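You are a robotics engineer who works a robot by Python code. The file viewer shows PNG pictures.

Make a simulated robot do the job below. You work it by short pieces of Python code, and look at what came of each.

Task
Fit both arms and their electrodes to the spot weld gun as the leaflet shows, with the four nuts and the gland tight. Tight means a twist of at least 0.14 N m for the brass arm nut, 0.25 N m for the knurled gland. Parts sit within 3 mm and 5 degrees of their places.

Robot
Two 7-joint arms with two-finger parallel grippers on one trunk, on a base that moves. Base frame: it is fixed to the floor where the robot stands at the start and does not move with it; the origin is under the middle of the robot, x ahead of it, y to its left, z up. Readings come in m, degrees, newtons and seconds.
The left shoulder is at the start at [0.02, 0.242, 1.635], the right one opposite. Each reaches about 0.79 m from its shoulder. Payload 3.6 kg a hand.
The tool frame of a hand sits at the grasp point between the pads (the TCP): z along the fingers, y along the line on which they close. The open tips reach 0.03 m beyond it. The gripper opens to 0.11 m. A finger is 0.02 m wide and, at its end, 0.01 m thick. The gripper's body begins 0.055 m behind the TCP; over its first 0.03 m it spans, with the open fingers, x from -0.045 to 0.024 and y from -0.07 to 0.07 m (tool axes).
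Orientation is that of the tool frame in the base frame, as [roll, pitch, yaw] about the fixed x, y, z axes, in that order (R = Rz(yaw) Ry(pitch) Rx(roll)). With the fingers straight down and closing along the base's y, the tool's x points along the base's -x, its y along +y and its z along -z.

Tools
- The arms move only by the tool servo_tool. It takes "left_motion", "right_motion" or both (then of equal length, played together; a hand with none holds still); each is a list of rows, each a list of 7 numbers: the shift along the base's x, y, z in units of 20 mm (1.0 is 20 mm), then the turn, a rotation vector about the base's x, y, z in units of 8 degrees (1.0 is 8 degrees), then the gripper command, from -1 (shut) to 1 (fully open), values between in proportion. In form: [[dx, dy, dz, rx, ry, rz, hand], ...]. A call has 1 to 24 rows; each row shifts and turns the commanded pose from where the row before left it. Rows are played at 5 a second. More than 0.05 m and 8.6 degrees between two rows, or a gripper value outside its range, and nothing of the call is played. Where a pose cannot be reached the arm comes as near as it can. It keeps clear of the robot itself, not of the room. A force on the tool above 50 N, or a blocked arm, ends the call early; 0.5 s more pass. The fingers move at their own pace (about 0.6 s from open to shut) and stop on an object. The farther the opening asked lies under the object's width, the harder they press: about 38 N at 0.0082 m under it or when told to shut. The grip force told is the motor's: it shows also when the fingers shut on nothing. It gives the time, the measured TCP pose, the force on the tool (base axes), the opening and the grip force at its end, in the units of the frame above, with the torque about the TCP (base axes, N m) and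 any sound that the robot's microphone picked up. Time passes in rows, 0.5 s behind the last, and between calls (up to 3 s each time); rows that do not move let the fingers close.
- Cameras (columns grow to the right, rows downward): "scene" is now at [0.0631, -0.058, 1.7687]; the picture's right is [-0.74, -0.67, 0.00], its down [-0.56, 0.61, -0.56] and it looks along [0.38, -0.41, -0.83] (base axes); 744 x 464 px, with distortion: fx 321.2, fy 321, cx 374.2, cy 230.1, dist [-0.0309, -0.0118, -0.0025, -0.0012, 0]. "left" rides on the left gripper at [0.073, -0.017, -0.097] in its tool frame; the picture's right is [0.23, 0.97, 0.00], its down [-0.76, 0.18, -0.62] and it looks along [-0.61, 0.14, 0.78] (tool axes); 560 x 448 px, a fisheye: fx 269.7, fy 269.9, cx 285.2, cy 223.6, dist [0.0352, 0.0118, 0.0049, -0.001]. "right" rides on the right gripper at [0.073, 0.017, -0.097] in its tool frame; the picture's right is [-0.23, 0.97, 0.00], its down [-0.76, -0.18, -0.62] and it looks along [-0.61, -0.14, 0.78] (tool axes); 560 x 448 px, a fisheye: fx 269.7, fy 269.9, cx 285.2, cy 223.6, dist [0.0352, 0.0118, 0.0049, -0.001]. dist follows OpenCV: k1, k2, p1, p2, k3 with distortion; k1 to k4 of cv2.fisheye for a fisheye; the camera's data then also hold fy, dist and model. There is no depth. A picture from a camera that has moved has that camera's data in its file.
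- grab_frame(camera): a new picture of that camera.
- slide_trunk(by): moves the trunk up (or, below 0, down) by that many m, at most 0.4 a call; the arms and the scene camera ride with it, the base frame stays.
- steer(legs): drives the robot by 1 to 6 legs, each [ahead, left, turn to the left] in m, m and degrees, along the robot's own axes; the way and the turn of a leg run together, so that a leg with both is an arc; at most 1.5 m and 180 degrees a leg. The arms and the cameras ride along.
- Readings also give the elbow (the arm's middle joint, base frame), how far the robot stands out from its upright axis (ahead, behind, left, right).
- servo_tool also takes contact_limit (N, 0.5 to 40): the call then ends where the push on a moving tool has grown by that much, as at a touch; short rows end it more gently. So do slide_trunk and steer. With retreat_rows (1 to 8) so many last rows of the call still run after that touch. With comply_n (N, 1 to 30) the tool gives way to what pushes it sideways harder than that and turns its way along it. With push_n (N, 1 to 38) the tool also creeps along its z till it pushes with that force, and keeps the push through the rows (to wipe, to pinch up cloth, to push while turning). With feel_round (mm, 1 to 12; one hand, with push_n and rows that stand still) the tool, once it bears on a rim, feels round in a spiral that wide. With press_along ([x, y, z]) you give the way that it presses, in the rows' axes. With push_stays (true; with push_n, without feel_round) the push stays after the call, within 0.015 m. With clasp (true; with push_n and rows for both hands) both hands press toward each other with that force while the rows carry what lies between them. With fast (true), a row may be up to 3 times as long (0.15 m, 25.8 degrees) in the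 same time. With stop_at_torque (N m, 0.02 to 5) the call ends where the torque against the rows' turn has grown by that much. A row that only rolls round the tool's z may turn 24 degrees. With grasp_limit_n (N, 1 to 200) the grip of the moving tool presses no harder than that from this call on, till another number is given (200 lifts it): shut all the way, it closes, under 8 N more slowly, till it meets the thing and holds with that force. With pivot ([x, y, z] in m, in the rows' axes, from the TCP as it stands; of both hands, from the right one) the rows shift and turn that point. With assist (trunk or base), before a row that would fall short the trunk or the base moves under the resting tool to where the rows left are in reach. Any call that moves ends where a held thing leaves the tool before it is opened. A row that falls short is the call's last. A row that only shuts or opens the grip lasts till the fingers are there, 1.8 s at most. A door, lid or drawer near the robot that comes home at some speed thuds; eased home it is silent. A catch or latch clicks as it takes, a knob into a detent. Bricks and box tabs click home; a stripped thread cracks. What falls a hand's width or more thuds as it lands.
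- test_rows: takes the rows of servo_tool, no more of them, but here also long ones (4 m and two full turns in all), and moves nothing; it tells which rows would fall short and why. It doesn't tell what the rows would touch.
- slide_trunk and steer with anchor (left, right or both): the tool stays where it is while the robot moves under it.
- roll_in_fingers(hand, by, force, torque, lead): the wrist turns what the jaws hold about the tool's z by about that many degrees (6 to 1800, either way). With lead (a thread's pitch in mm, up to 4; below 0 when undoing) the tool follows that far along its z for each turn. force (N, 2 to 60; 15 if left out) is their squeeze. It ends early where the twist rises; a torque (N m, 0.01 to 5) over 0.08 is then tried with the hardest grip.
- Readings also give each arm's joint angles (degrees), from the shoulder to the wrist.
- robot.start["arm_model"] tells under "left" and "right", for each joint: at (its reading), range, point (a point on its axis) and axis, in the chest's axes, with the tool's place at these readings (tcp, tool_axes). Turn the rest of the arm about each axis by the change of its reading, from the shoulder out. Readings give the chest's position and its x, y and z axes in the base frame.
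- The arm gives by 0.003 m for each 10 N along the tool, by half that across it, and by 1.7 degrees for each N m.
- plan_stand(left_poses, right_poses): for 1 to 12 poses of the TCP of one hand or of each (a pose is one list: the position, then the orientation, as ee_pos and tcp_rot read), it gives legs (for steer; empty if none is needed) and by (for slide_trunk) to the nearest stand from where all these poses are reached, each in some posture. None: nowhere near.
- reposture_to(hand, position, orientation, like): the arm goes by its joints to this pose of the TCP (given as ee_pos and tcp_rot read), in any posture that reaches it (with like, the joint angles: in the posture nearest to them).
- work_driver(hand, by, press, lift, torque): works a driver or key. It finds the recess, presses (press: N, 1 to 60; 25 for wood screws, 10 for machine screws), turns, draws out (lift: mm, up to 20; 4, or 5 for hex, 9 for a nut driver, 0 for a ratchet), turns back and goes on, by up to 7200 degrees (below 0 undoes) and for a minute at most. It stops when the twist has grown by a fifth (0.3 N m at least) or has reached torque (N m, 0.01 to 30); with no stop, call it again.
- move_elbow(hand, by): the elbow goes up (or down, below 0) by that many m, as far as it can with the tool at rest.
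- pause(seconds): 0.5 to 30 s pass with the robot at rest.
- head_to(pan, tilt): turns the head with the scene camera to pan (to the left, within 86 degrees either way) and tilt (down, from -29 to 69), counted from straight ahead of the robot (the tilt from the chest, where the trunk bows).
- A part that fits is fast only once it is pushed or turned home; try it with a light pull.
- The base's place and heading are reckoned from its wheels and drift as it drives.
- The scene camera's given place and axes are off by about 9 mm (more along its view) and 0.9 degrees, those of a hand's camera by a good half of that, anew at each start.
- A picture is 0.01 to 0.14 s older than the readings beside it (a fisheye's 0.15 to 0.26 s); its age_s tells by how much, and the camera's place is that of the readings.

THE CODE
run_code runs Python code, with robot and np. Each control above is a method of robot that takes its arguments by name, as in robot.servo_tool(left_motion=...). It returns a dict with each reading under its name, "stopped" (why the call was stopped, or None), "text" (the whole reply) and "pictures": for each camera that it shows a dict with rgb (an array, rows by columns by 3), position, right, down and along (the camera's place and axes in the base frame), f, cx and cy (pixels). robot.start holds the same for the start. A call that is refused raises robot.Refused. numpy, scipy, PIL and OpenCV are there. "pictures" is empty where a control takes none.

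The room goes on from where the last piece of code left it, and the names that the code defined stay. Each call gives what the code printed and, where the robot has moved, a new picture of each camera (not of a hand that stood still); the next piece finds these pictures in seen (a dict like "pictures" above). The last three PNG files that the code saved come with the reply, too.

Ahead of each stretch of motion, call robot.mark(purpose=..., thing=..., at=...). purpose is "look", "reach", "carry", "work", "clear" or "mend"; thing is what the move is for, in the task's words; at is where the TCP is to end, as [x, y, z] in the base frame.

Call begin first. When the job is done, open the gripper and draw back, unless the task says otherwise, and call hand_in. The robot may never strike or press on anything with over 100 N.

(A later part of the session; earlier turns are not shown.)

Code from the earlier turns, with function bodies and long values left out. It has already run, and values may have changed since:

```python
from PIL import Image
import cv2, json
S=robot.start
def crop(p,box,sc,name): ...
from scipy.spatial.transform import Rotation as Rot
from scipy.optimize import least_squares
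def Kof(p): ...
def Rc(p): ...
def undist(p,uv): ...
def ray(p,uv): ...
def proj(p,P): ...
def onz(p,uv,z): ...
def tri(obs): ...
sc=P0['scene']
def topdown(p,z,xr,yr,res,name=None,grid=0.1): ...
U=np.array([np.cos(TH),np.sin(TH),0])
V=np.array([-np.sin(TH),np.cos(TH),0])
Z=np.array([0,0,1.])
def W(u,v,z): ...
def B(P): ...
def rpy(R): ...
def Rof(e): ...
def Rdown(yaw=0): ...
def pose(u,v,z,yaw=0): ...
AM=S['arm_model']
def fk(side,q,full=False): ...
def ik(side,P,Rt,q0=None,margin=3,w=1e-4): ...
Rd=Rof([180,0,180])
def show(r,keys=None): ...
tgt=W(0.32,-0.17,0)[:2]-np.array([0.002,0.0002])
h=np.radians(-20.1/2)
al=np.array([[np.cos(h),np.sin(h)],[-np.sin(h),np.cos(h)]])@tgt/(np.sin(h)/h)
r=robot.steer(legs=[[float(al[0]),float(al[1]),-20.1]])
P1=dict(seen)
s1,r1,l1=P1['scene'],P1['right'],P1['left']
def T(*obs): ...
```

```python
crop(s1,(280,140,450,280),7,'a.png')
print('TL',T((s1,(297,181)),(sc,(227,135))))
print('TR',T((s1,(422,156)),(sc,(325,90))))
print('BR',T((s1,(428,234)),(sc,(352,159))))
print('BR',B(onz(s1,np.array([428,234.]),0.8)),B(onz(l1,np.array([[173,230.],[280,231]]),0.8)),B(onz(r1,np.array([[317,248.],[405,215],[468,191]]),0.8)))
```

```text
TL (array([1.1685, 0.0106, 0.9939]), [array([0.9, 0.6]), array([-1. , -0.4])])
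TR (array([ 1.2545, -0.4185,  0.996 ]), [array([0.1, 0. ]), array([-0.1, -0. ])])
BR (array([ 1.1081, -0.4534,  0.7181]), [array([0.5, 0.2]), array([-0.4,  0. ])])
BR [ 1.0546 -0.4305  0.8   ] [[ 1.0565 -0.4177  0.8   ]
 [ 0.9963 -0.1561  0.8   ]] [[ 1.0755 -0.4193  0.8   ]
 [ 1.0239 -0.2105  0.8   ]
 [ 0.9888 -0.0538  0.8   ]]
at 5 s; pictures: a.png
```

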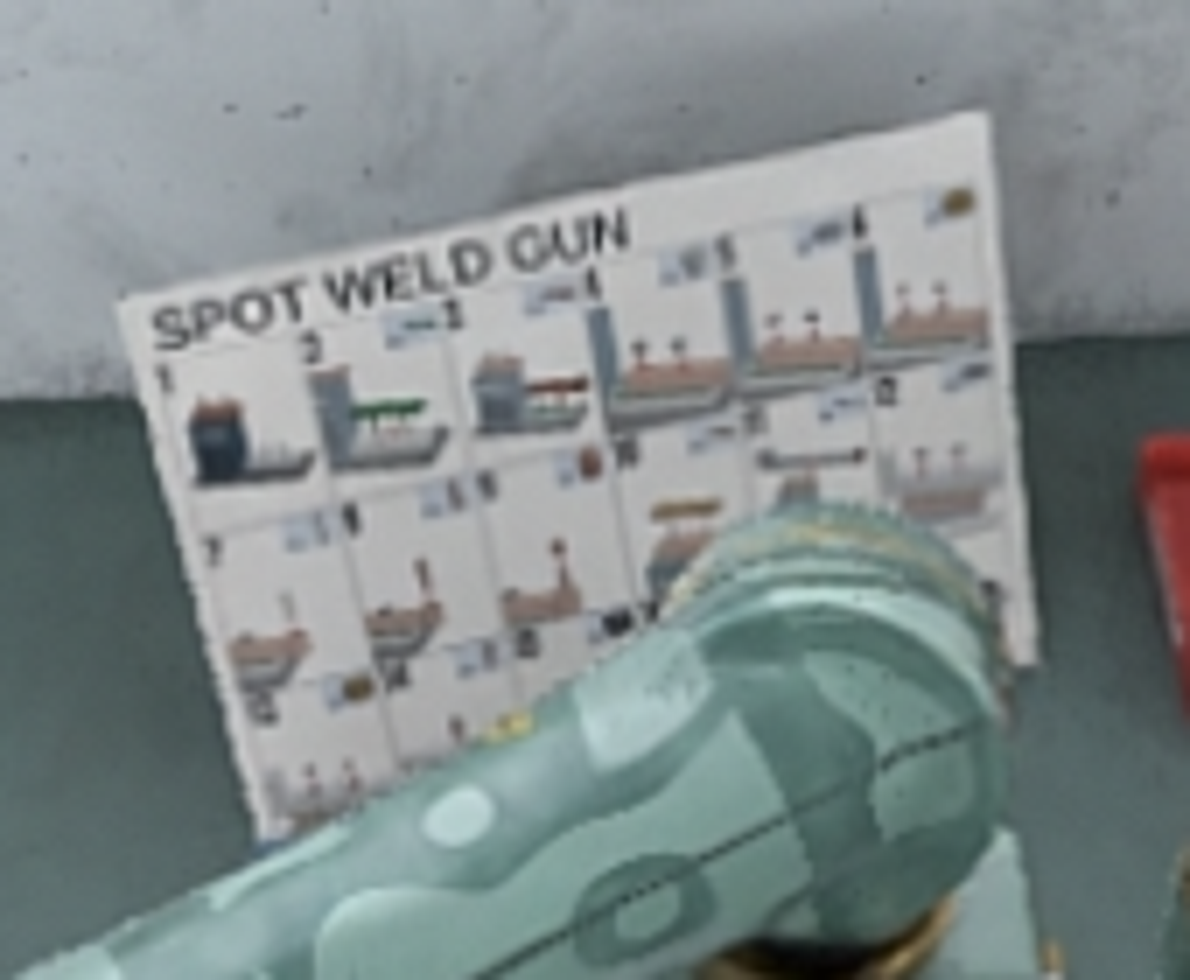

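```python
from scipy.spatial.transform import Slerp
ST=dict(r)   # latest readings
GR={'left':1.0,'right':1.0}
LOG=[]       # (tag, side, picture, tcp pos, tcp R)
def upd(r):
    for k,v in r.items():
        if k not in('pictures','text'): ST[k]=v
    return r
def cur(side): return np.array(ST[side+'_ee_pos'],float),Rof(ST[side+'_tcp_rot'])
RB=np.array([U,V,Z]).T
def Rt(yaw=0,tilt=0,lean=0):
    # fingers down; yaw about z from bench-square; tilt: fingers swing toward -x of tool; lean about tool x
    return Rdown(yaw)@Rot.from_euler('y',-tilt,degrees=True).as_matrix()@Rot.from_euler('x',lean,degrees=True).as_matrix()
def g_of(w): return float(np.clip(w/0.055-1,-1,1))
def mkrows(side,wps,step=0.04,turn=8.0,n=None,grip=None,start=None,ease=True,blend=0.03,gfrac=(0,1)):
    p0,R0=start if start is not None else cur(side)
    Ps=[p0]; Rs=[R0]
    for w in wps:
        Ps.append(np.array(w[0],float)); Rs.append(w[1] if len(w)>1 and w[1] is not None else Rs[-1])
    cost=[max(np.linalg.norm(Ps[i+1]-Ps[i])/step,np.degrees(Rot.from_matrix(Rs[i+1]@Rs[i].T).magnitude())/turn,1e-3) for i in range(len(Ps)-1)]
    s=np.r_[0,np.cumsum(cost)]; tot=s[-1]
    N=int(np.ceil(tot+(1.0 if ease and tot>1.5 else 0)-1e-6)); N=max(N,1)
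    if n: N=max(N,n)
    wts=np.ones(N)
    if ease and N>=3: wts[0]=0.55; wts[-1]=0.45
    t=np.r_[0,np.cumsum(wts)]/wts.sum()*tot
    t=np.clip(t,0,tot)
    Pa=np.array(Ps); sl=Slerp(s,Rot.from_matrix(np.array(Rs)))
    Q=np.array([np.interp(t,s,Pa[:,k]) for k in range(3)]).T; Rr=sl(t)
    g0=GR[side]; g1=g0 if grip is None else grip
    rows=[]
    for i in range(N):
        a=np.clip(((i+1)/N-gfrac[0])/max(gfrac[1]-gfrac[0],1e-6),0,1)
        rows.append([*map(float,(Q[i+1]-Q[i])/0.02),*map(float,np.degrees((Rr[i+1]*Rr[i].inv()).as_rotvec())/8),float(g0+(g1-g0)*a)])
    return rows
def brief(r,sides=('left','right')):
    for s in sides:
        p,R=cur(s); Rb=RB.T@R
        yaw=np.degrees(np.arctan2(-Rb[1,0],-Rb[0,0]))
        print(s,'uvz',B(p),'yaw %.1f'%yaw,'z_t',Rb[:,2],'F',B(ST[s+'_force']).round(1),'T',B(ST[s+'_wrist_torque']).round(2),'w',ST[s+'_grip_width'],'gf',ST[s+'_gripper_force'],'\n   q',ST[s+'_joint angles'],'elb',B(ST[s+'_elbow']))
    known=set(S.keys())
    print('t',r.get('time_s'),'stopped:',r.get('stopped'),'chest',B(ST['chest position']),{k:v for k,v in r.items() if k not in known})
def play(left=None,right=None,quiet=False,**kw):
    sides=[s for s,m in(('left',left),('right',right)) if m]
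    if left and right:
        n=max(len(left),len(right))
        left=left+[[0,0,0,0,0,0,left[-1][6]]]*(n-len(left)); right=right+[[0,0,0,0,0,0,right[-1][6]]]*(n-len(right))
    n=len(left or right)
    for i in range(0,n,24):
        a={}
        if left: a['left_motion']=left[i:i+24]
        if right: a['right_motion']=right[i:i+24]
        r=upd(robot.servo_tool(**a,**kw))
        if left: GR['left']=left[min(i+23,n-1)][6]
        if right: GR['right']=right[min(i+23,n-1)][6]
        if r['stopped']: break
    if not quiet: brief(r,sides)
    return r
def test(left=None,right=None):
    a={}
    if left: a['left_motion']=left[:24]
    if right: a['right_motion']=right[:24]
    print(robot.test_rows(**a)['text'])
def snap(cam,tag=None):
    r=robot.grab_frame(camera=cam); p=r['pictures'][cam]
    if cam!='scene': p['tcp'],p['Rt']=cur(cam)
    p['cam']=cam
    if tag: PIC[tag]=p
    return p
PIC={}
for k in('left','right'):
    P1[k]['tcp'],P1[k]['Rt']=cur(k); P1[k]['cam']=k; PIC['p1'+k[0]]=P1[k]
PIC['p1s']=P1['scene']; P1['scene']['cam']='scene'
CAMT={'left':np.array([0.073,-0.017,-0.097]),'right':np.array([0.073,0.017,-0.097])}
def campose(side,P,R):
    p=dict(PIC['p1'+side[0]]); M=p['Rt'].T@Rc(p); t=p['Rt'].T@(p['position']-p['tcp'])
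    Mw=R@M; p.update(position=P+R@t,right=Mw[:,0],down=Mw[:,1],along=Mw[:,2],tcp=P,Rt=R); return p
LF=[W(0.975,-0.01,0.8),W(1.065,-0.42,0.8),W(1.2,-0.395,1.06),W(1.11,0.015,1.06)]
def lfpt(a,b): return LF[0]+(LF[1]-LF[0])*a+(LF[3]-LF[0])*b
def preview(side,P,R):
    p=campose(side,P,R); im=p['rgb'].copy()
    for a in np.linspace(0,1,7): cv2.polylines(im,[proj(p,[lfpt(a,b) for b in np.linspace(0.05,0.88,20)]).astype(np.int32)],False,(255,0,0),1)
    for b in np.linspace(0.05,0.88,4): cv2.polylines(im,[proj(p,[lfpt(a,b) for a in np.linspace(0,1,20)]).astype(np.int32)],False,(255,0,0),1)
    print('cam',B(p['position'])); return im
ims=[preview('right',W(0.97,-0.24,1.08),Rt(12,55)),preview('right',W(1.0,-0.24,1.06),Rt(12,50)),preview('right',W(0.88,-0.3,1.15),Rt(12,45)),preview('right',W(1.0,-0.24,1.05),Rt(20,62))]
Image.fromarray(np.vstack([np.hstack(ims[:2]),np.hstack(ims[2:])])).save('a.png')
print(B(Rt(12,55)[:,2]))
test(right=mkrows('right',[(W(0.88,-0.33,1.17),Rt(12,45))]))
test(left=mkrows('left',[(W(0.74,0.13,1.24),Rt(0))]))
```

```text
cam [ 0.8478 -0.2497  1.0743]
cam [ 0.8778 -0.2497  1.0649]
cam [ 0.7587 -0.3095  1.1655]
cam [ 0.8819 -0.2661  1.0295]
[ 0.8013  0.1703 -0.5736]
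every row is in reach
every row is in reach
at 5 s; pictures: scene, a.png
```

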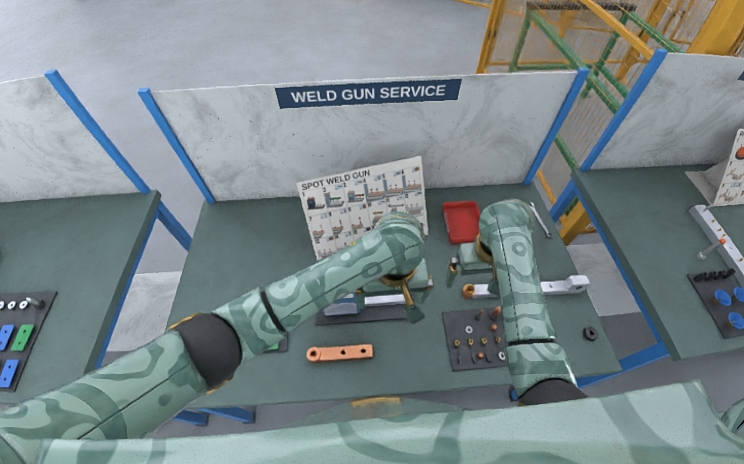

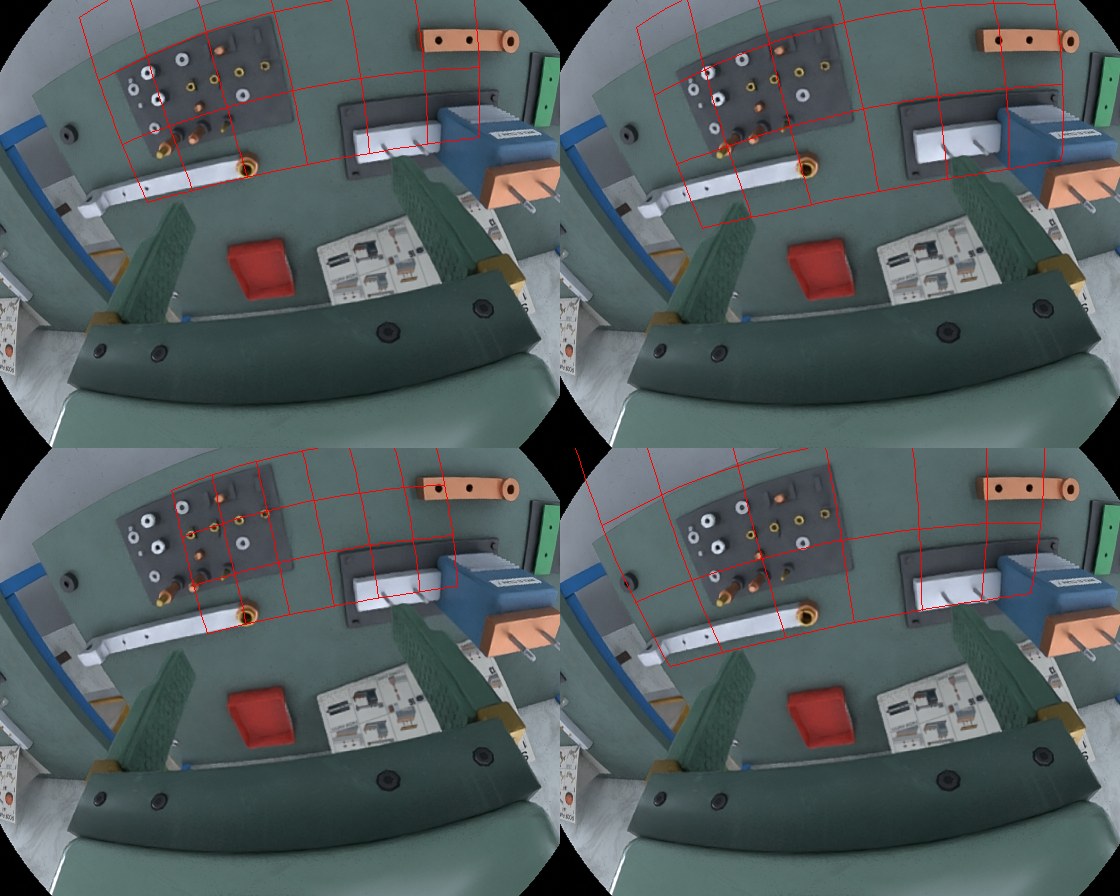

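```python
Rr_=mkrows('right',[(W(0.85,-0.30,1.15),Rt(12,35))]); Lr_=mkrows('left',[(W(0.73,0.135,1.26),Rt(0))])
Rr_=mkrows('right',[(W(0.85,-0.30,1.15),Rt(12,35))],n=len(Lr_))
t=robot.test_rows(left_motion=Lr_,right_motion=Rr_)['text']; print(t)
if 'every row is in reach' in t:
    robot.mark(purpose='look',thing='leaflet',at=list(map(float,W(0.85,-0.30,1.15))))
    r=play(left=Lr_,right=Rr_)
    snap('left','p2l'); snap('right','p2r'); snap('scene','p2s')
    r=upd(robot.slide_trunk(by=-0.3,anchor='right')); brief(r); print(r['text'])
```

```text
every row is in reach
left uvz [0.7288 0.1366 1.2588] yaw -0.2 z_t [-0.0018 -0.0052 -1.    ] F [-0.2 -0.2  0.1] T [ 0.01 -0.01  0.03] w 0.11 gf 0.0 
   q [31.4, 45.1, -41.8, 97.6, 91.3, -114.6, 71.5] elb [0.478  0.2764 1.447 ]
right uvz [ 0.8489 -0.3004  1.1494] yaw 12.0 z_t [ 0.5607  0.1138 -0.8201] F [-0.3  0.6 -0.6] T [-0.01  0.03 -0.03] w 0.1099 gf 0.1 
   q [18.7, -0.7, -17.0, 69.0, 17.7, -61.2, 22.2] elb [ 0.4656 -0.4038  1.3482]
t 7.8 stopped: None chest [ 0.3195 -0.1719  1.6361] {"left joints allow a turn about the tool's z of": [240.0, -100.0], "right joints allow a turn about the tool's z of": [30.0, -290.0]}
left uvz [0.7307 0.1357 1.0694] yaw -0.2 z_t [-0.     -0.0035 -1.    ] F [ 0.2 -0.3 -0.6] T [0.01 0.04 0.01] w 0.11 gf 0.0 
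   q [31.4, 45.5, -41.3, 99.0, 91.6, -115.4, 72.5] elb [0.4814 0.2824 1.2576]
right uvz [ 0.8492 -0.3004  1.1499] yaw 12.0 z_t [ 0.5621  0.1141 -0.8191] F [ 0.2 -0.2 -0.1] T [ 0.04 -0.01  0.  ] w 0.1099 gf 0.0 
   q [23.2, -8.7, -8.3, 100.1, 30.5, -107.5, 31.0] elb [ 0.49   -0.3585  1.1694]
t 11.1 stopped: None chest [ 0.3252 -0.1717  1.4452] {'right hand out of reach, approached as far as the arm can': 'row 1'}
time_s: 11.1
left_ee_pos: [0.733, -0.1224, 1.0694]
left_tcp_rot: [-179.8, 0.0, 159.8]
left_force: [0.1, -0.4, -0.6]
left_wrist_torque: [0.02, 0.03, 0.01]
left_grip_width: 0.11
left_gripper_force: 0.0
left_joint angles: [31.4, 45.5, -41.3, 99.0, 91.6, -115.4, 72.5]
left_elbow: [0.5489, 0.1007, 1.2576]
right_ee_pos: [0.6953, -0.5727, 1.1499]
right_tcp_rot: [-179.7, 35.0, 172.0]
right_force: [0.1, -0.3, -0.1]
right_wrist_torque: [0.03, -0.02, 0.0]
right_grip_width: 0.1099
right_gripper_force: 0.0
right_joint angles: [23.2, -8.7, -8.3, 100.1, 30.5, -107.5, 31.0]
right_elbow: [0.3378, -0.5045, 1.1694]
right hand out of reach, approached as far as the arm can: row 1
trunk travel left (down, up): [-0.558, 0.205]
robot x, y, heading: [0.2403, -0.2689, -19.4]
stands out: [0.567, 0.316, 0.53, 0.302]
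chest position: [0.2469, -0.2726, 1.4452]
chest axes: [[0.9419, -0.3356, -0.0136], [0.3356, 0.942, -0.0001], [0.0128, -0.0045, 0.9999]]
head pan, tilt: [-5.1, 54.9]
at 11 s; pictures: scene, right, left
```

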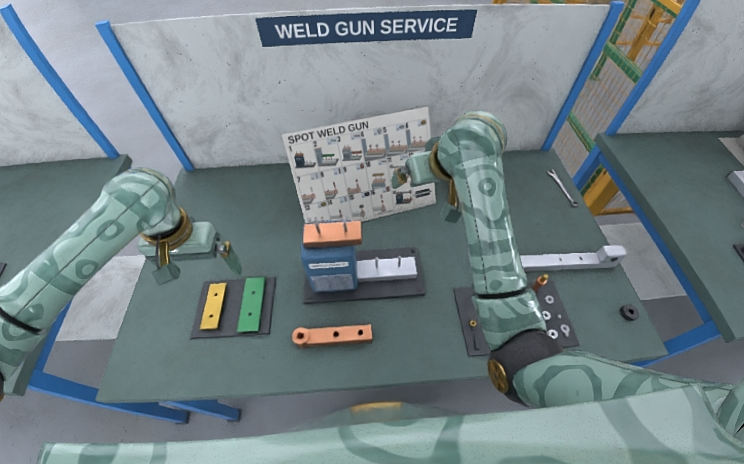

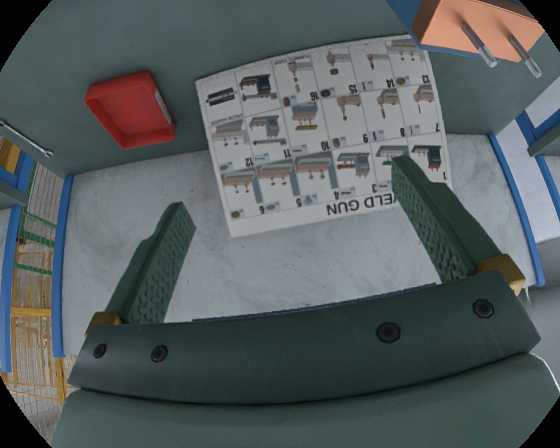

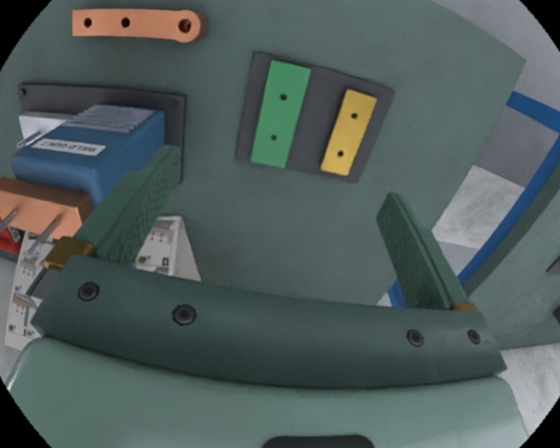

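```python
snap('left','p3l'); snap('right','p3r'); snap('scene','p3s')
def avg(cam,tag,n=4):
    ps=[snap(cam) for i in range(n)]
    p=dict(ps[-1]); p['rgb']=np.round(np.mean([q['rgb'].astype(float) for q in ps],0)).astype(np.uint8); PIC[tag]=p; return p
p=avg('right','p3r')
def plane_view(p,O,ex,ey,w,h,name=None):
    a,b=np.meshgrid((np.arange(w)+.5)/w,(np.arange(h)+.5)/h)
    uv=proj(p,O+a.reshape(-1,1)*ex+b.reshape(-1,1)*ey).astype(np.float32)
    im=cv2.remap(p['rgb'],uv[:,0].reshape(h,w),uv[:,1].reshape(h,w),cv2.INTER_LANCZOS4)
    if name: Image.fromarray(im).save(name)
    return im
print('TR',T((p,(231,237)),(s1,(422,156)),(PIC['p3s'],(428,106))))
print('BR',T((p,(195,79)),(l1,(173,230)),(r1,(317,248))))
plane_view(p,LF[3]+0.02*Z,LF[2]-LF[3],(LF[0]-LF[3])*1.12,1400,1050,'a.png');
```

```text
TR (array([ 1.1769, -0.3872,  1.0643]), [array([-5.7,  1.2]), array([-2.9,  0.9]), array([-0.3, -0.8])])
BR (array([ 1.0648, -0.4174,  0.7997]), [array([-1.7,  1.5]), array([0.3, 2.4]), array([ 0.1, -3.5])])
at 11 s; pictures: a.png
```

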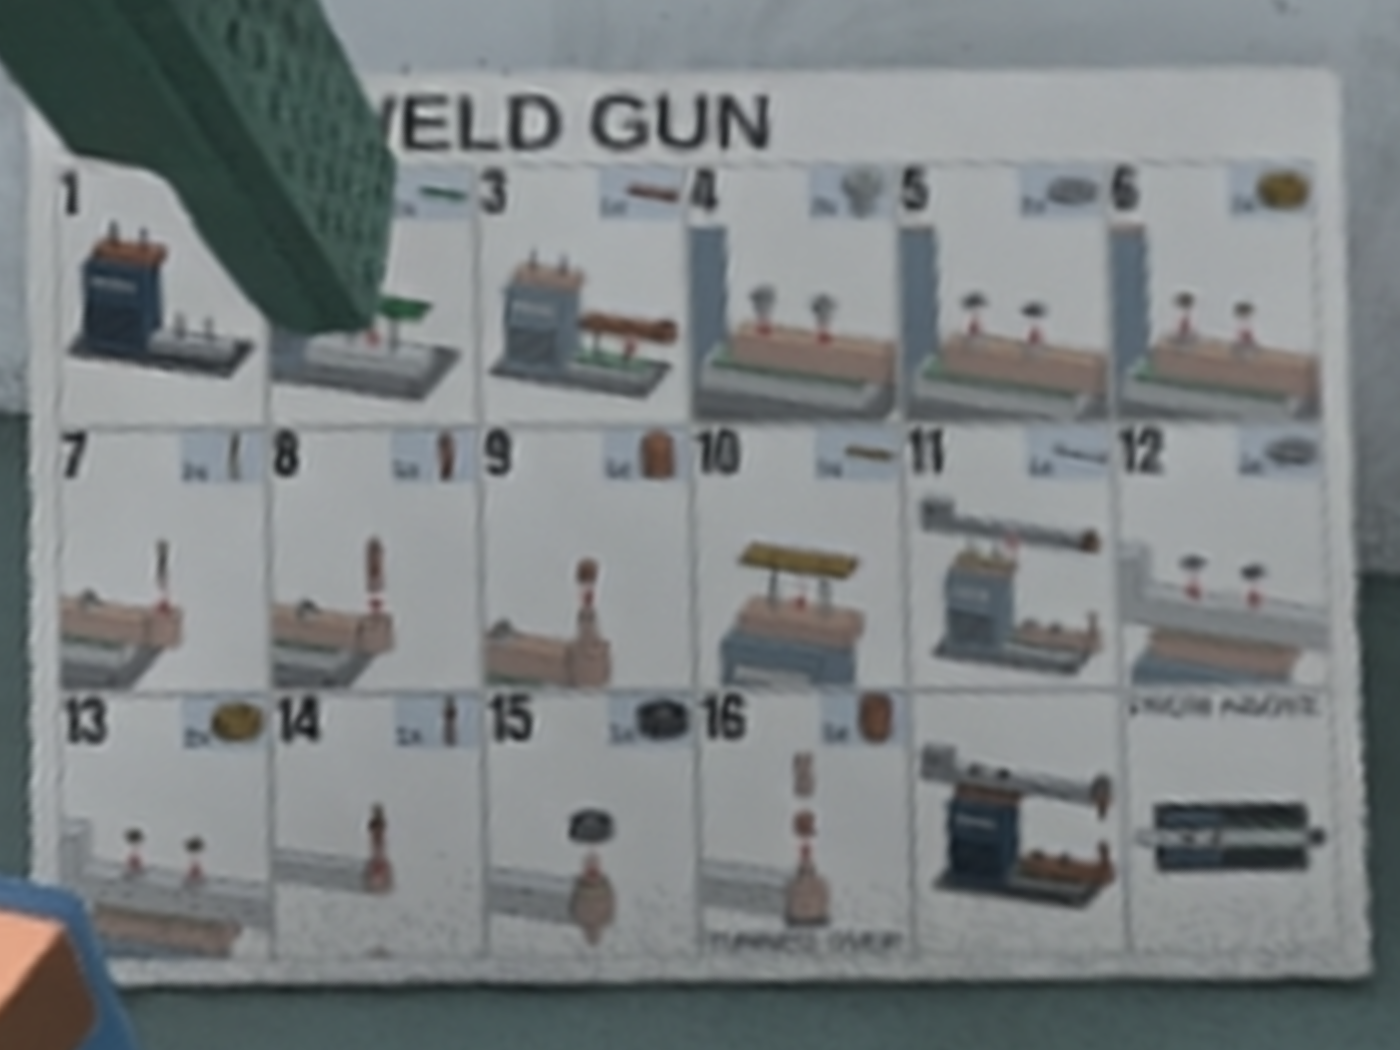

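```python
robot.mark(purpose='look',thing='leaflet',at=list(map(float,W(1.01,-0.26,0.99))))
r=upd(robot.slide_trunk(by=-0.12)); brief(r); print(ST['stands out'])
snap('left','p4l'); avg('right','p4r'); snap('scene','p4s')
ims=[preview('right',W(1.01,-0.26,0.99),Rt(12,46)),preview('right',W(1.01,-0.25,0.99),Rt(12,40))]
Image.fromarray(np.hstack(ims)).save('a.png')
test(right=mkrows('right',[(W(1.01,-0.26,0.99),Rt(12,46))]))
test(right=mkrows('right',[(W(1.01,-0.25,0.99),Rt(12,40))]))
```

```text
left uvz [0.7302 0.1355 0.9503] yaw -0.2 z_t [-0.     -0.0035 -1.    ] F [-0.   0.4 -0.1] T [ 0.02 -0.03 -0.02] w 0.11 gf 0.1 
   q [43.7, 53.8, -59.0, 102.5, 93.4, -102.4, 73.4] elb [0.4982 0.308  1.1802]
right uvz [ 0.8504 -0.3009  1.0305] yaw 12.0 z_t [ 0.5621  0.1141 -0.8191] F [-0.2  0.6  0.1] T [ 0.04 -0.01  0.03] w 0.1099 gf 0.0 
   q [23.1, -9.3, -8.2, 103.7, 30.7, -109.4, 31.3] elb [ 0.4935 -0.3584  1.0467]
t 13.1 stopped: None chest [ 0.3382 -0.1726  1.3256] {}
[0.566, 0.316, 0.555, 0.303]
cam [ 0.8884 -0.2696  1.0034]
cam [ 0.8904 -0.2591  1.0159]
every row is in reach
every row is in reach
at 13 s; pictures: scene, right, left, a.png
```

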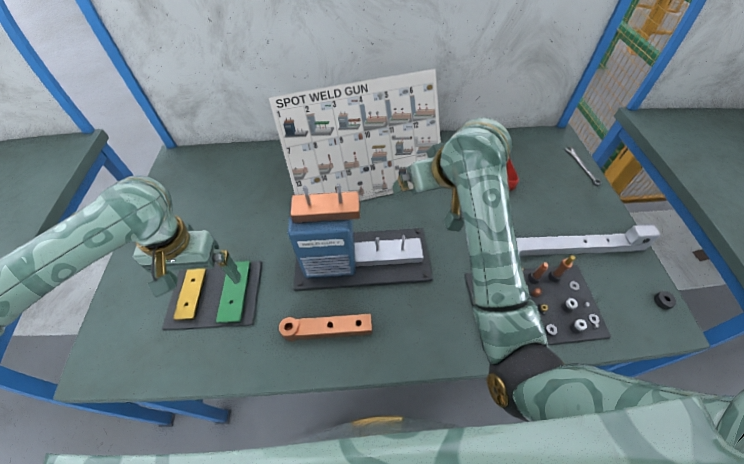

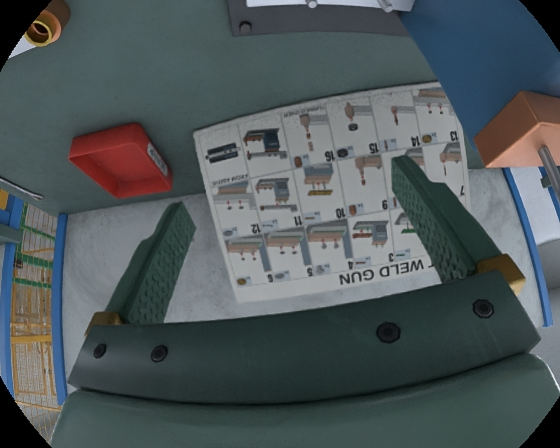

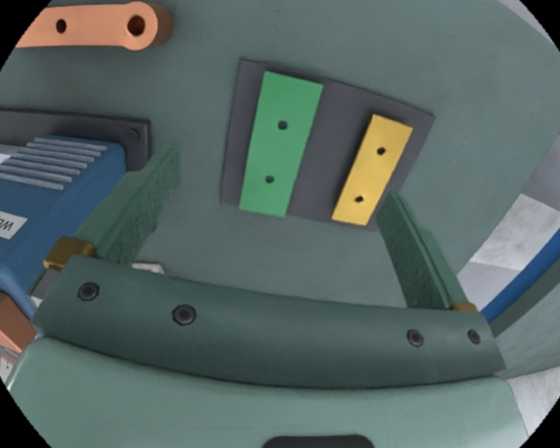

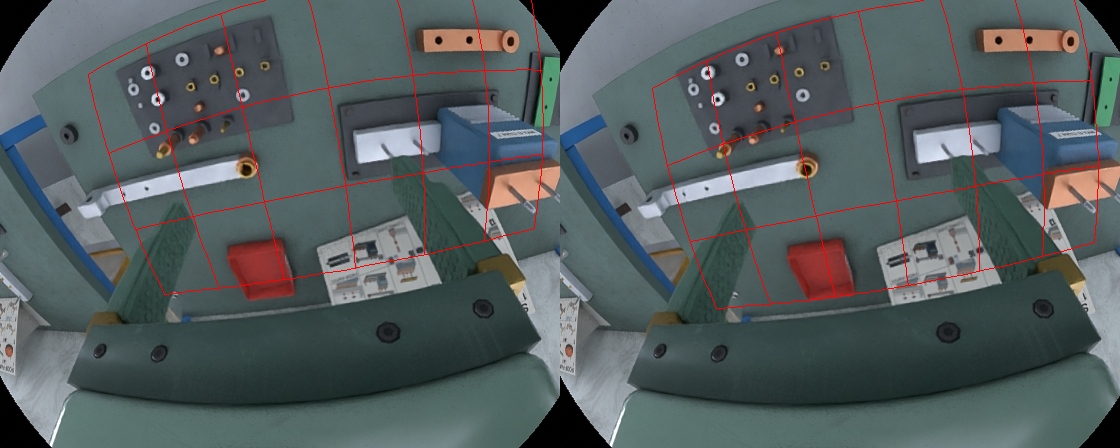

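```python
r=play(right=mkrows('right',[(W(1.01,-0.255,0.99),Rt(12,45))]))
p=avg('right','p5r',6); snap('scene','p5s')
im=plane_view(p,LF[3]+0.02*Z,LF[2]-LF[3],(LF[0]-LF[3])*1.15,2400,1800)
im=np.clip((im.astype(float)-15)*1.5,0,255).astype(np.uint8)
Image.fromarray(im[200:800]).resize((1920,480),Image.LANCZOS).save('a.png')
Image.fromarray(im[700:1750,:1300]).save('b.png'); Image.fromarray(im[700:1750,1100:]).save('c.png')
```

```text
right uvz [ 1.0075 -0.2544  0.9888] yaw 11.9 z_t [ 0.6905  0.1526 -0.7071] F [ 0.5 -0.1  0.5] T [-0.01  0.01  0.  ] w 0.1099 gf 0.1 
   q [48.3, -6.5, -16.9, 49.8, 18.6, -58.7, 22.7] elb [ 0.5986 -0.3699  1.127 ]
t 14.8 stopped: None chest [ 0.3387 -0.1725  1.3254] {"right joints allow a turn about the tool's z of": [170.0, -260.0]}
at 15 s; pictures: scene, right, a.png, b.png, c.png
```

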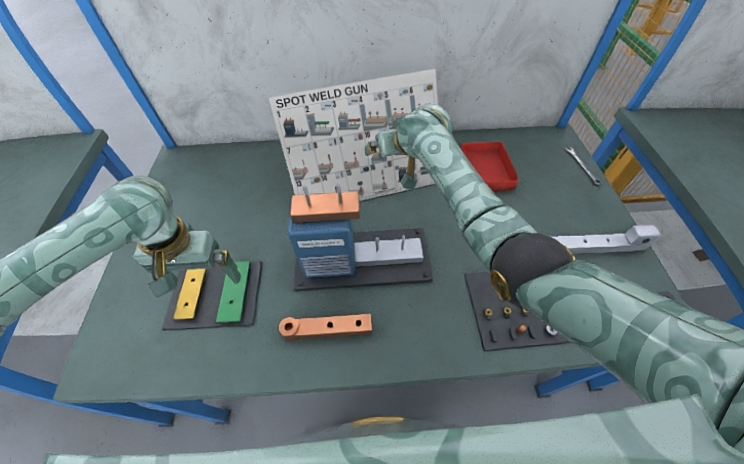

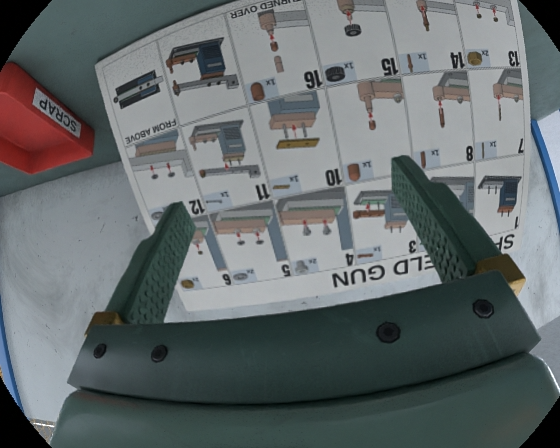

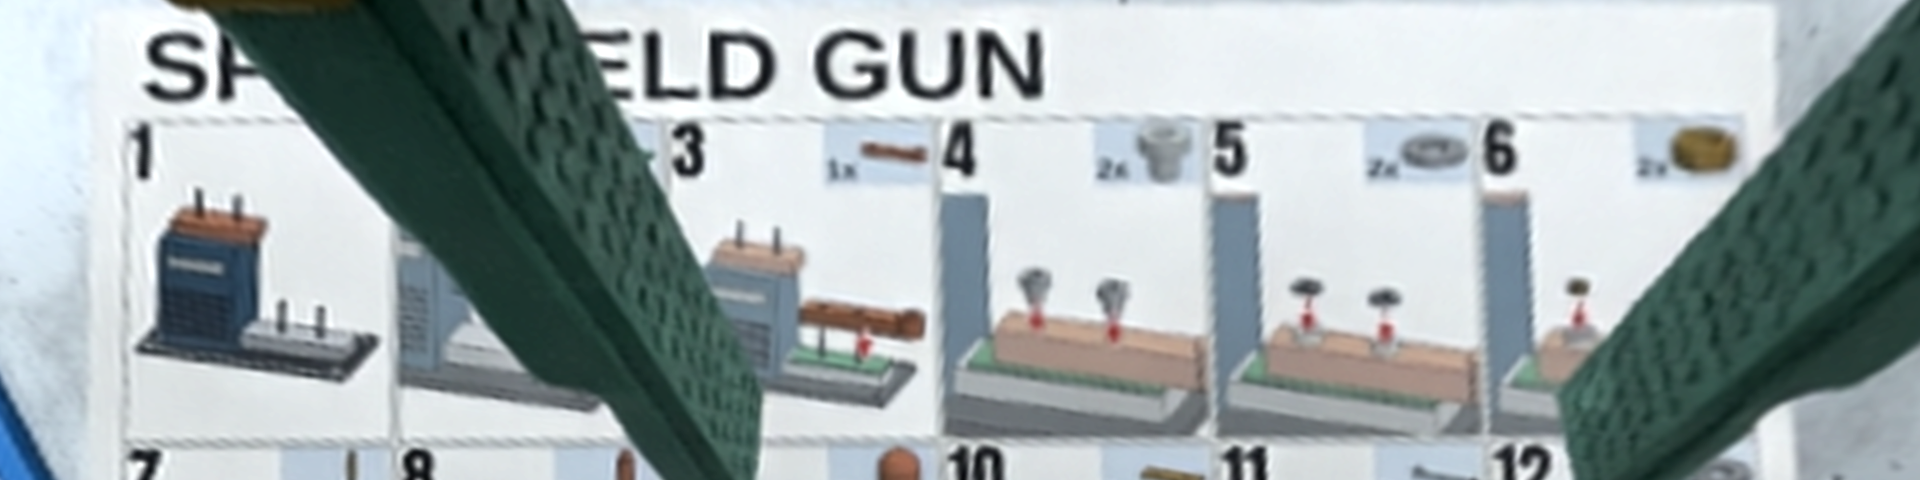

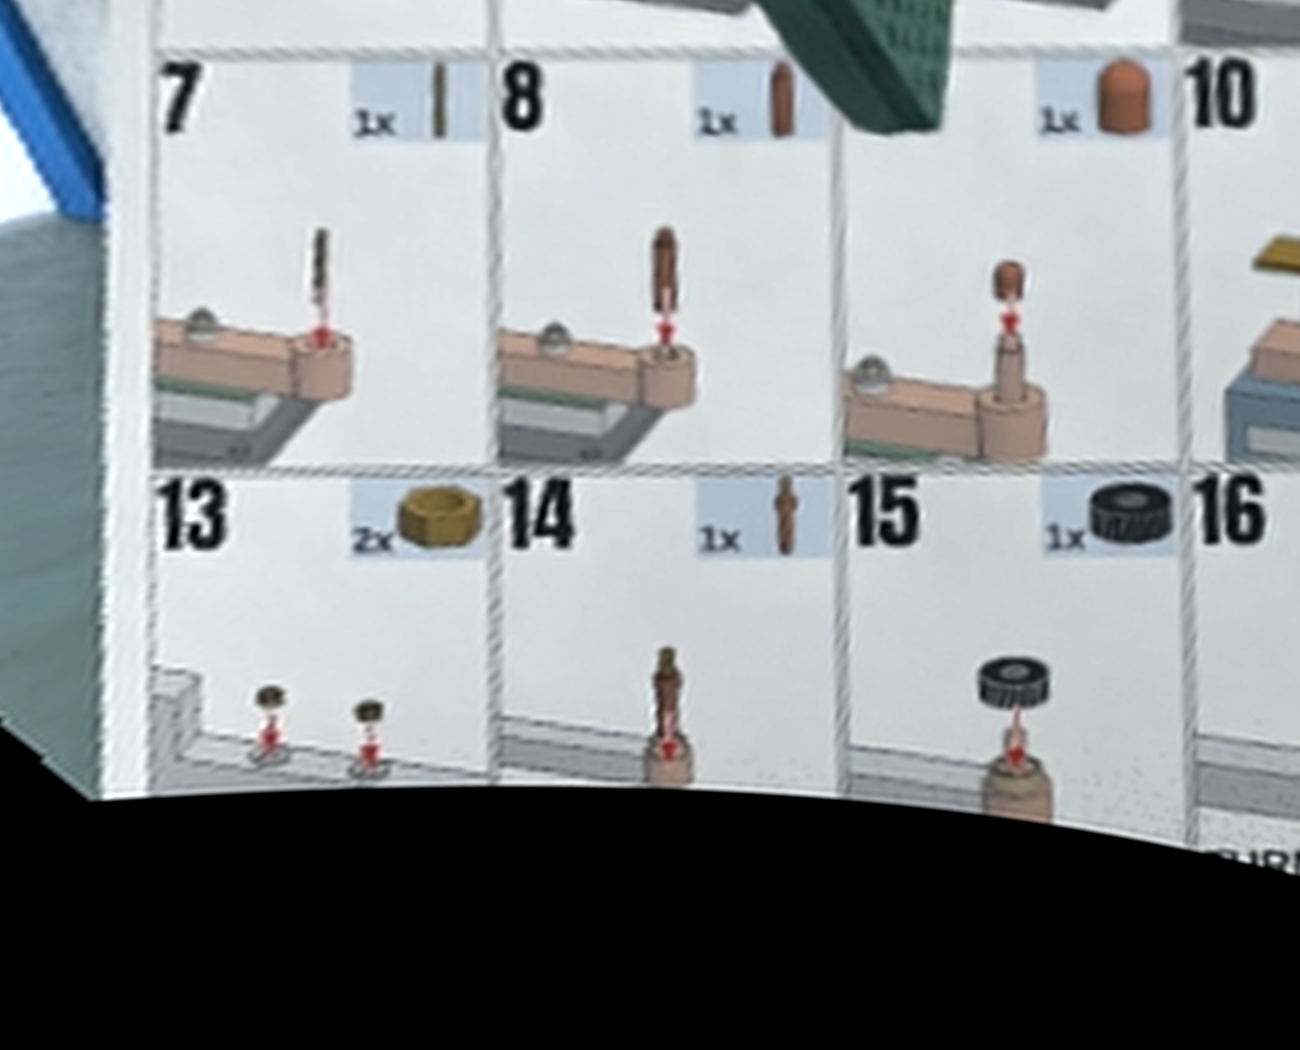

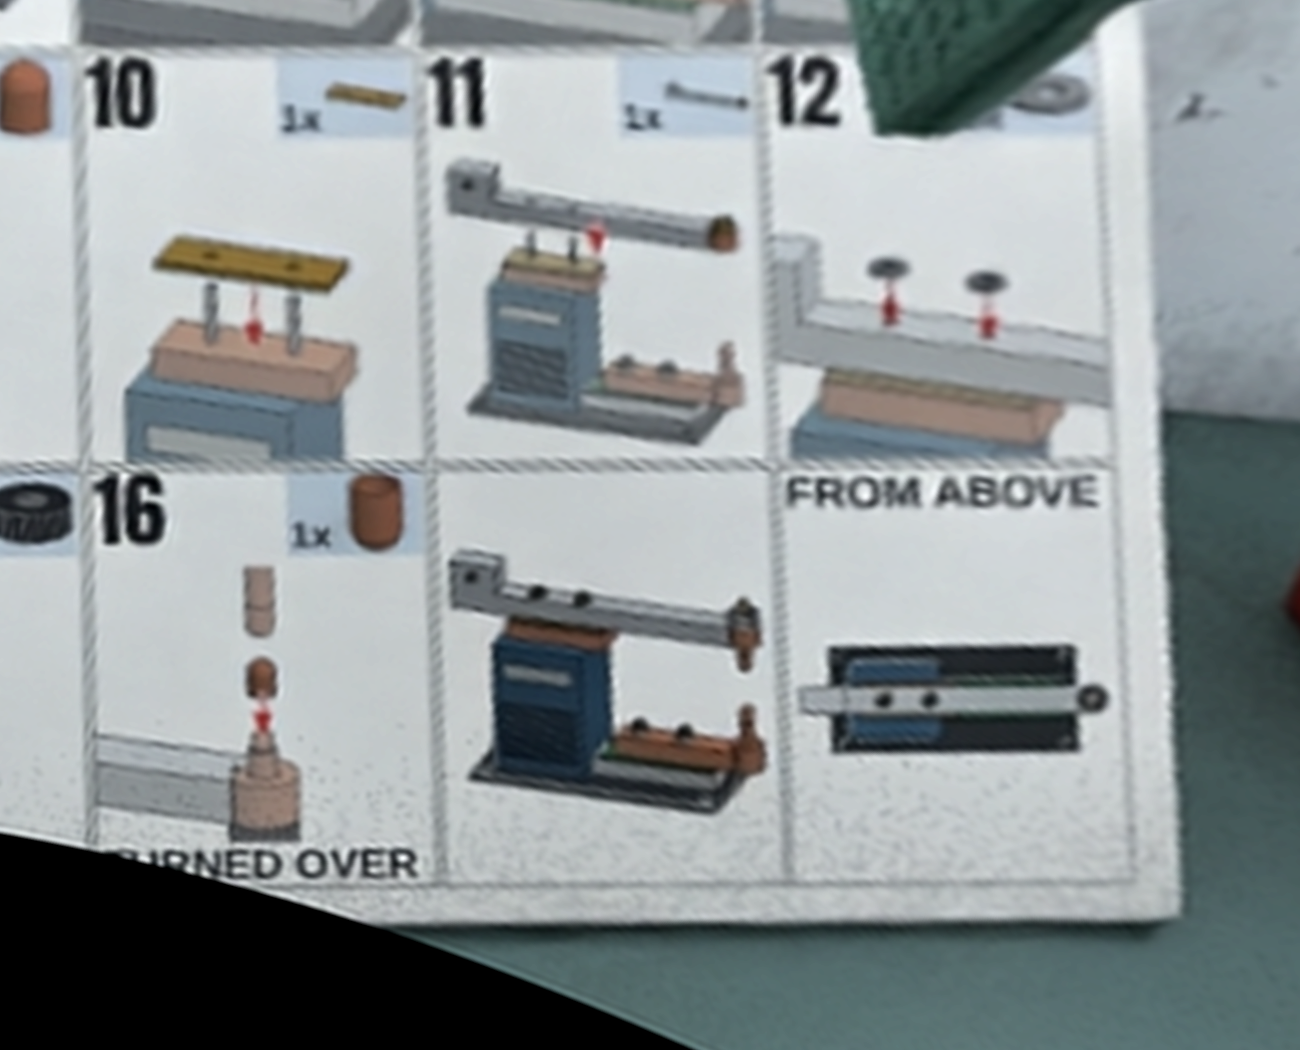

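```python
a=mkrows('right',[(W(0.93,-0.30,1.0),Rt(25,22)),(W(0.85,-0.32,0.99),Rt(45,0))])
test(right=a)
robot.mark(purpose='reach',thing='lower copper arm',at=list(map(float,W(0.72,-0.38,0.98))))
r=play(right=a); snap('right','p6r'); snap('scene','p6s')
b=mkrows('right',[(W(0.72,-0.38,0.98),Rt(90,0))]); test(right=b)
r=play(right=b); snap('right','p7r'); snap('scene','p7s')
crop(PIC['p6r'],(0,0,560,330),2,'a.png')
```

```text
every row is in reach
right uvz [ 0.8501 -0.3203  0.9889] yaw 45.1 z_t [ 0.0012  0.0062 -1.    ] F [ 0.4  0.6 -0.1] T [-0.01 -0.    0.01] w 0.1099 gf 0.1 
   q [41.5, -10.8, -1.6, 72.1, 49.7, -144.5, 17.9] elb [ 0.5701 -0.3531  1.1035]
t 16.8 stopped: None chest [ 0.3393 -0.1717  1.326 ] {"right joints allow a turn about the tool's z of": [60.0, -200.0]}
every row is in reach
right uvz [ 0.7191 -0.3789  0.9808] yaw 90.0 z_t [ 0.     -0.0017 -1.    ] F [0.3 0.7 0.3] T [-0.02  0.02 -0.02] w 0.1099 gf 0.0 
   q [41.0, 40.2, -52.4, 110.1, 98.0, -125.1, 7.9] elb [ 0.5302 -0.5963  1.1345]
t 19.8 stopped: None chest [ 0.3394 -0.172   1.3258] {"right joints allow a turn about the tool's z of": [160.0, -180.0]}
at 20 s; pictures: scene, right, a.png
```

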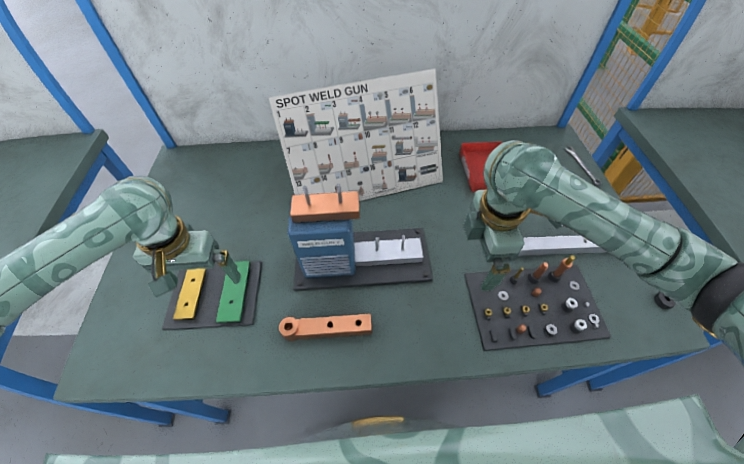

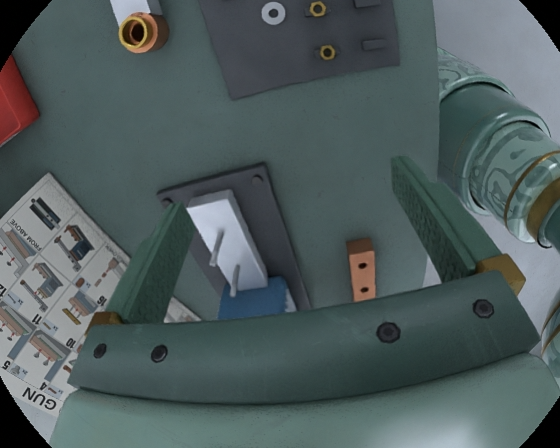

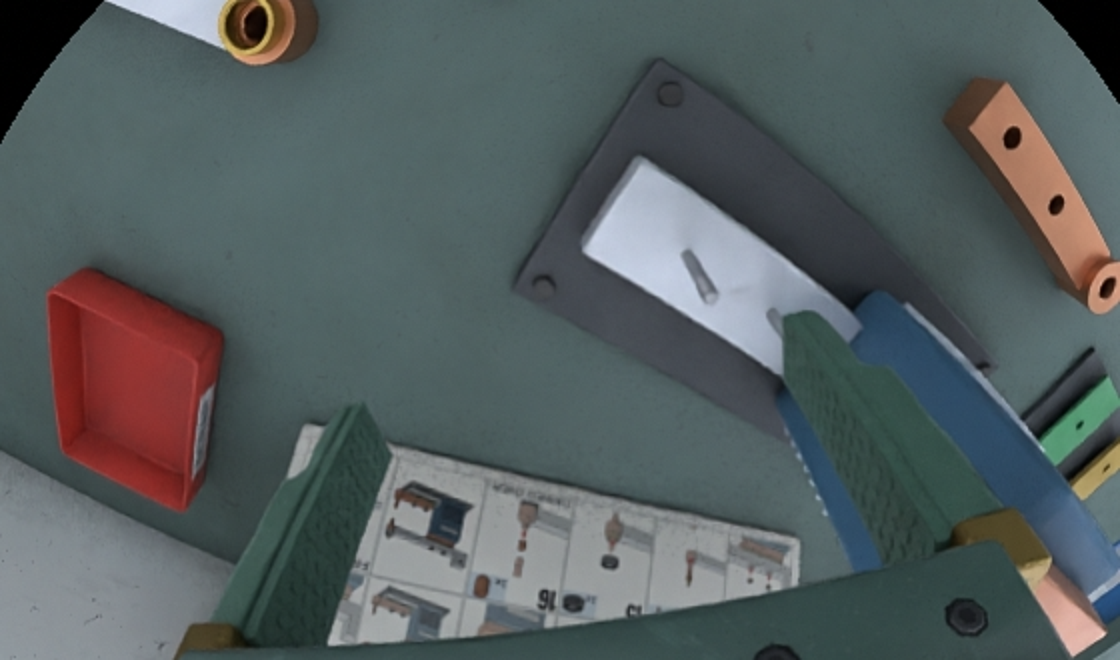

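```python
import os
CAL={k:np.zeros(6) for k in('left','right','scene')}
def corr(p,c=None,extra=None):
    c=CAL[p['cam']] if c is None else c
    if extra is not None: c=c+extra
    R=Rc(p); q=dict(p); R2=R@Rot.from_rotvec(c[3:]).as_matrix()
    q.update(position=p['position']+R@c[:3],right=R2[:,0],down=R2[:,1],along=R2[:,2]); return q
def C(tag): return corr(PIC[tag])
# mask of the open gripper
MASK={}
m=np.zeros((448,560),np.uint8); cv2.fillPoly(m,[np.array([(0,448),(60,385),(88,310),(105,308),(135,240),(175,198),(186,200),(200,226),(168,318),(300,308),(436,280),(390,192),(388,154),(410,152),(430,178),(448,182),(500,250),(530,268),(560,350),(560,448)])],1); MASK['right']=m
m=np.zeros((448,560),np.uint8); cv2.fillPoly(m,[np.array([(0,448),(0,380),(28,325),(42,250),(60,232),(115,170),(135,168),(162,142),(184,145),(184,185),(138,262),(260,290),(402,303),(372,216),(388,188),(402,192),(435,228),(480,305),(510,370),(560,400),(560,448)])],1); MASK['left']=m
def patch(p,X,ex,ey,half,res):
    n=int(half/res); a,b=np.meshgrid(np.arange(-n,n+1)*res,np.arange(-n,n+1)*res)
    Pw=X+a.reshape(-1,1)*ex+b.reshape(-1,1)*ey
    uv=proj(p,Pw).astype(np.float32); sh=a.shape
    mx,my=uv[:,0].reshape(sh),uv[:,1].reshape(sh)
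    im=cv2.remap(p['rgb'],mx,my,cv2.INTER_CUBIC)
    return im
def visible(p,X,mg=6):
    uv=proj(p,X); h,w=p['rgb'].shape[:2]
    if (X-p['position'])@p['along']<0.02 or not(mg<uv[0]<w-mg and mg<uv[1]<h-mg): return False
    if p['cam']!='scene':
        if np.hypot(uv[0]-285,uv[1]-223.6)>310: return False
        if MASK[p['cam']][int(uv[1]),int(uv[0])]: return False
    return True
def gray(im): return im.astype(np.float32).mean(2)
def match(ref,tag,X,ex,ey,half=0.012,search=0.012,res=0.0005):
    pr,pt=C(ref),C(tag)
    if not visible(pt,X): return None
    T_=gray(patch(pr,X,ex,ey,half,res)); I=gray(patch(pt,X,ex,ey,half+search,res))
    def gsd(p): 
        a=proj(p,[X,X+0.001*ex,X+0.001*ey]); return 0.001/np.sqrt(abs(np.linalg.det(a[1:]-a[0])))
    g1,g2=gsd(pr),gsd(pt)
    if g2>g1*1.05: T_=cv2.GaussianBlur(T_,(0,0),0.7*np.sqrt(g2**2-g1**2)/res)
    elif g1>g2*1.05: I=cv2.GaussianBlur(I,(0,0),0.7*np.sqrt(g1**2-g2**2)/res)
    M=cv2.matchTemplate(I,T_,cv2.TM_CCOEFF_NORMED); j,i=np.unravel_index(M.argmax(),M.shape)
    if min(i,j)==0 or i==M.shape[1]-1 or j==M.shape[0]-1: return None
    dx=0.5*(M[j,i-1]-M[j,i+1])/(M[j,i-1]-2*M[j,i]+M[j,i+1]); dy=0.5*(M[j-1,i]-M[j+1,i])/(M[j-1,i]-2*M[j,i]+M[j+1,i])
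    c=(M.shape[0]-1)/2
    return proj(pt,X+(i+dx-c)*res*ex+(j+dy-c)*res*ey),M[j,i]
def bview(tag,u,v,z,half=0.1,res=0.0003,name=None,grid=0.01,marks=()):
    p=C(tag) if isinstance(tag,str) else tag
    im=patch(p,W(u,v,z),-V,-U,half,res); n=im.shape[0]//2
    if grid:
        lab=grid*(2 if grid/res<45 else 1)
        for uu in np.arange(np.ceil((u-half)/grid)*grid,u+half,grid):
            rr_=int(round(n-(uu-u)/res)); cv2.line(im,(0,rr_),(6,rr_),(255,255,0),1)
            if abs(uu/lab-round(uu/lab))<1e-3: cv2.putText(im,f'{uu:.3f}',(8,rr_+4),0,0.38,(255,255,0),1)
            for vv in np.arange(np.ceil((v-half)/grid)*grid,v+half,grid):
                cc=int(round(n-(vv-v)/res))
                if 0<=rr_<im.shape[0] and 0<=cc<im.shape[1]: im[rr_:rr_+2,cc:cc+2]=(255,255,0)
        for vv in np.arange(np.ceil((v-half)/grid)*grid,v+half,grid):
            cc=int(round(n-(vv-v)/res)); cv2.line(im,(cc,0),(cc,6),(255,255,0),1)
            if abs(vv/lab-round(vv/lab))<1e-3: cv2.putText(im,f'{vv:.3f}',(cc-20,18),0,0.38,(255,255,0),1)
    for mk in marks:
        cc=(n-(mk[1]-v)/res); rr_=(n-(mk[0]-u)/res)
        if len(mk)>2: cv2.circle(im,(int(round(cc*16)),int(round(rr_*16))),int(round(mk[2]/res*16)),(255,0,0),1,cv2.LINE_AA,4)
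        else: cv2.drawMarker(im,(int(round(cc)),int(round(rr_))),(255,0,0),cv2.MARKER_CROSS,10)
    if name: Image.fromarray(im).save(name)
    return im
def sheet(ims,name,cols=None):
    cols=cols or len(ims); h=max(i.shape[0] for i in ims); w=max(i.shape[1] for i in ims)
    rows=int(np.ceil(len(ims)/cols)); o=np.zeros((rows*h,cols*w,3),np.uint8)
    for k,i in enumerate(ims): o[(k//cols)*h:(k//cols)*h+i.shape[0],(k%cols)*w:(k%cols)*w+i.shape[1]]=i
    Image.fromarray(o).save(name)
print(list(PIC))
bview('p1l',0.75,-0.2,0.8,0.55,0.0009,'a.png',0.05)
bview('p1r',0.75,-0.45,0.8,0.5,0.0008,'b.png',0.05);
```

```text
['p1l', 'p1r', 'p1s', 'p2l', 'p2r', 'p2s', 'p3l', 'p3r', 'p3s', 'p4l', 'p4r', 'p4s', 'p5r', 'p5s', 'p6r', 'p6s', 'p7r', 'p7s']
at 20 s; pictures: a.png, b.png
```

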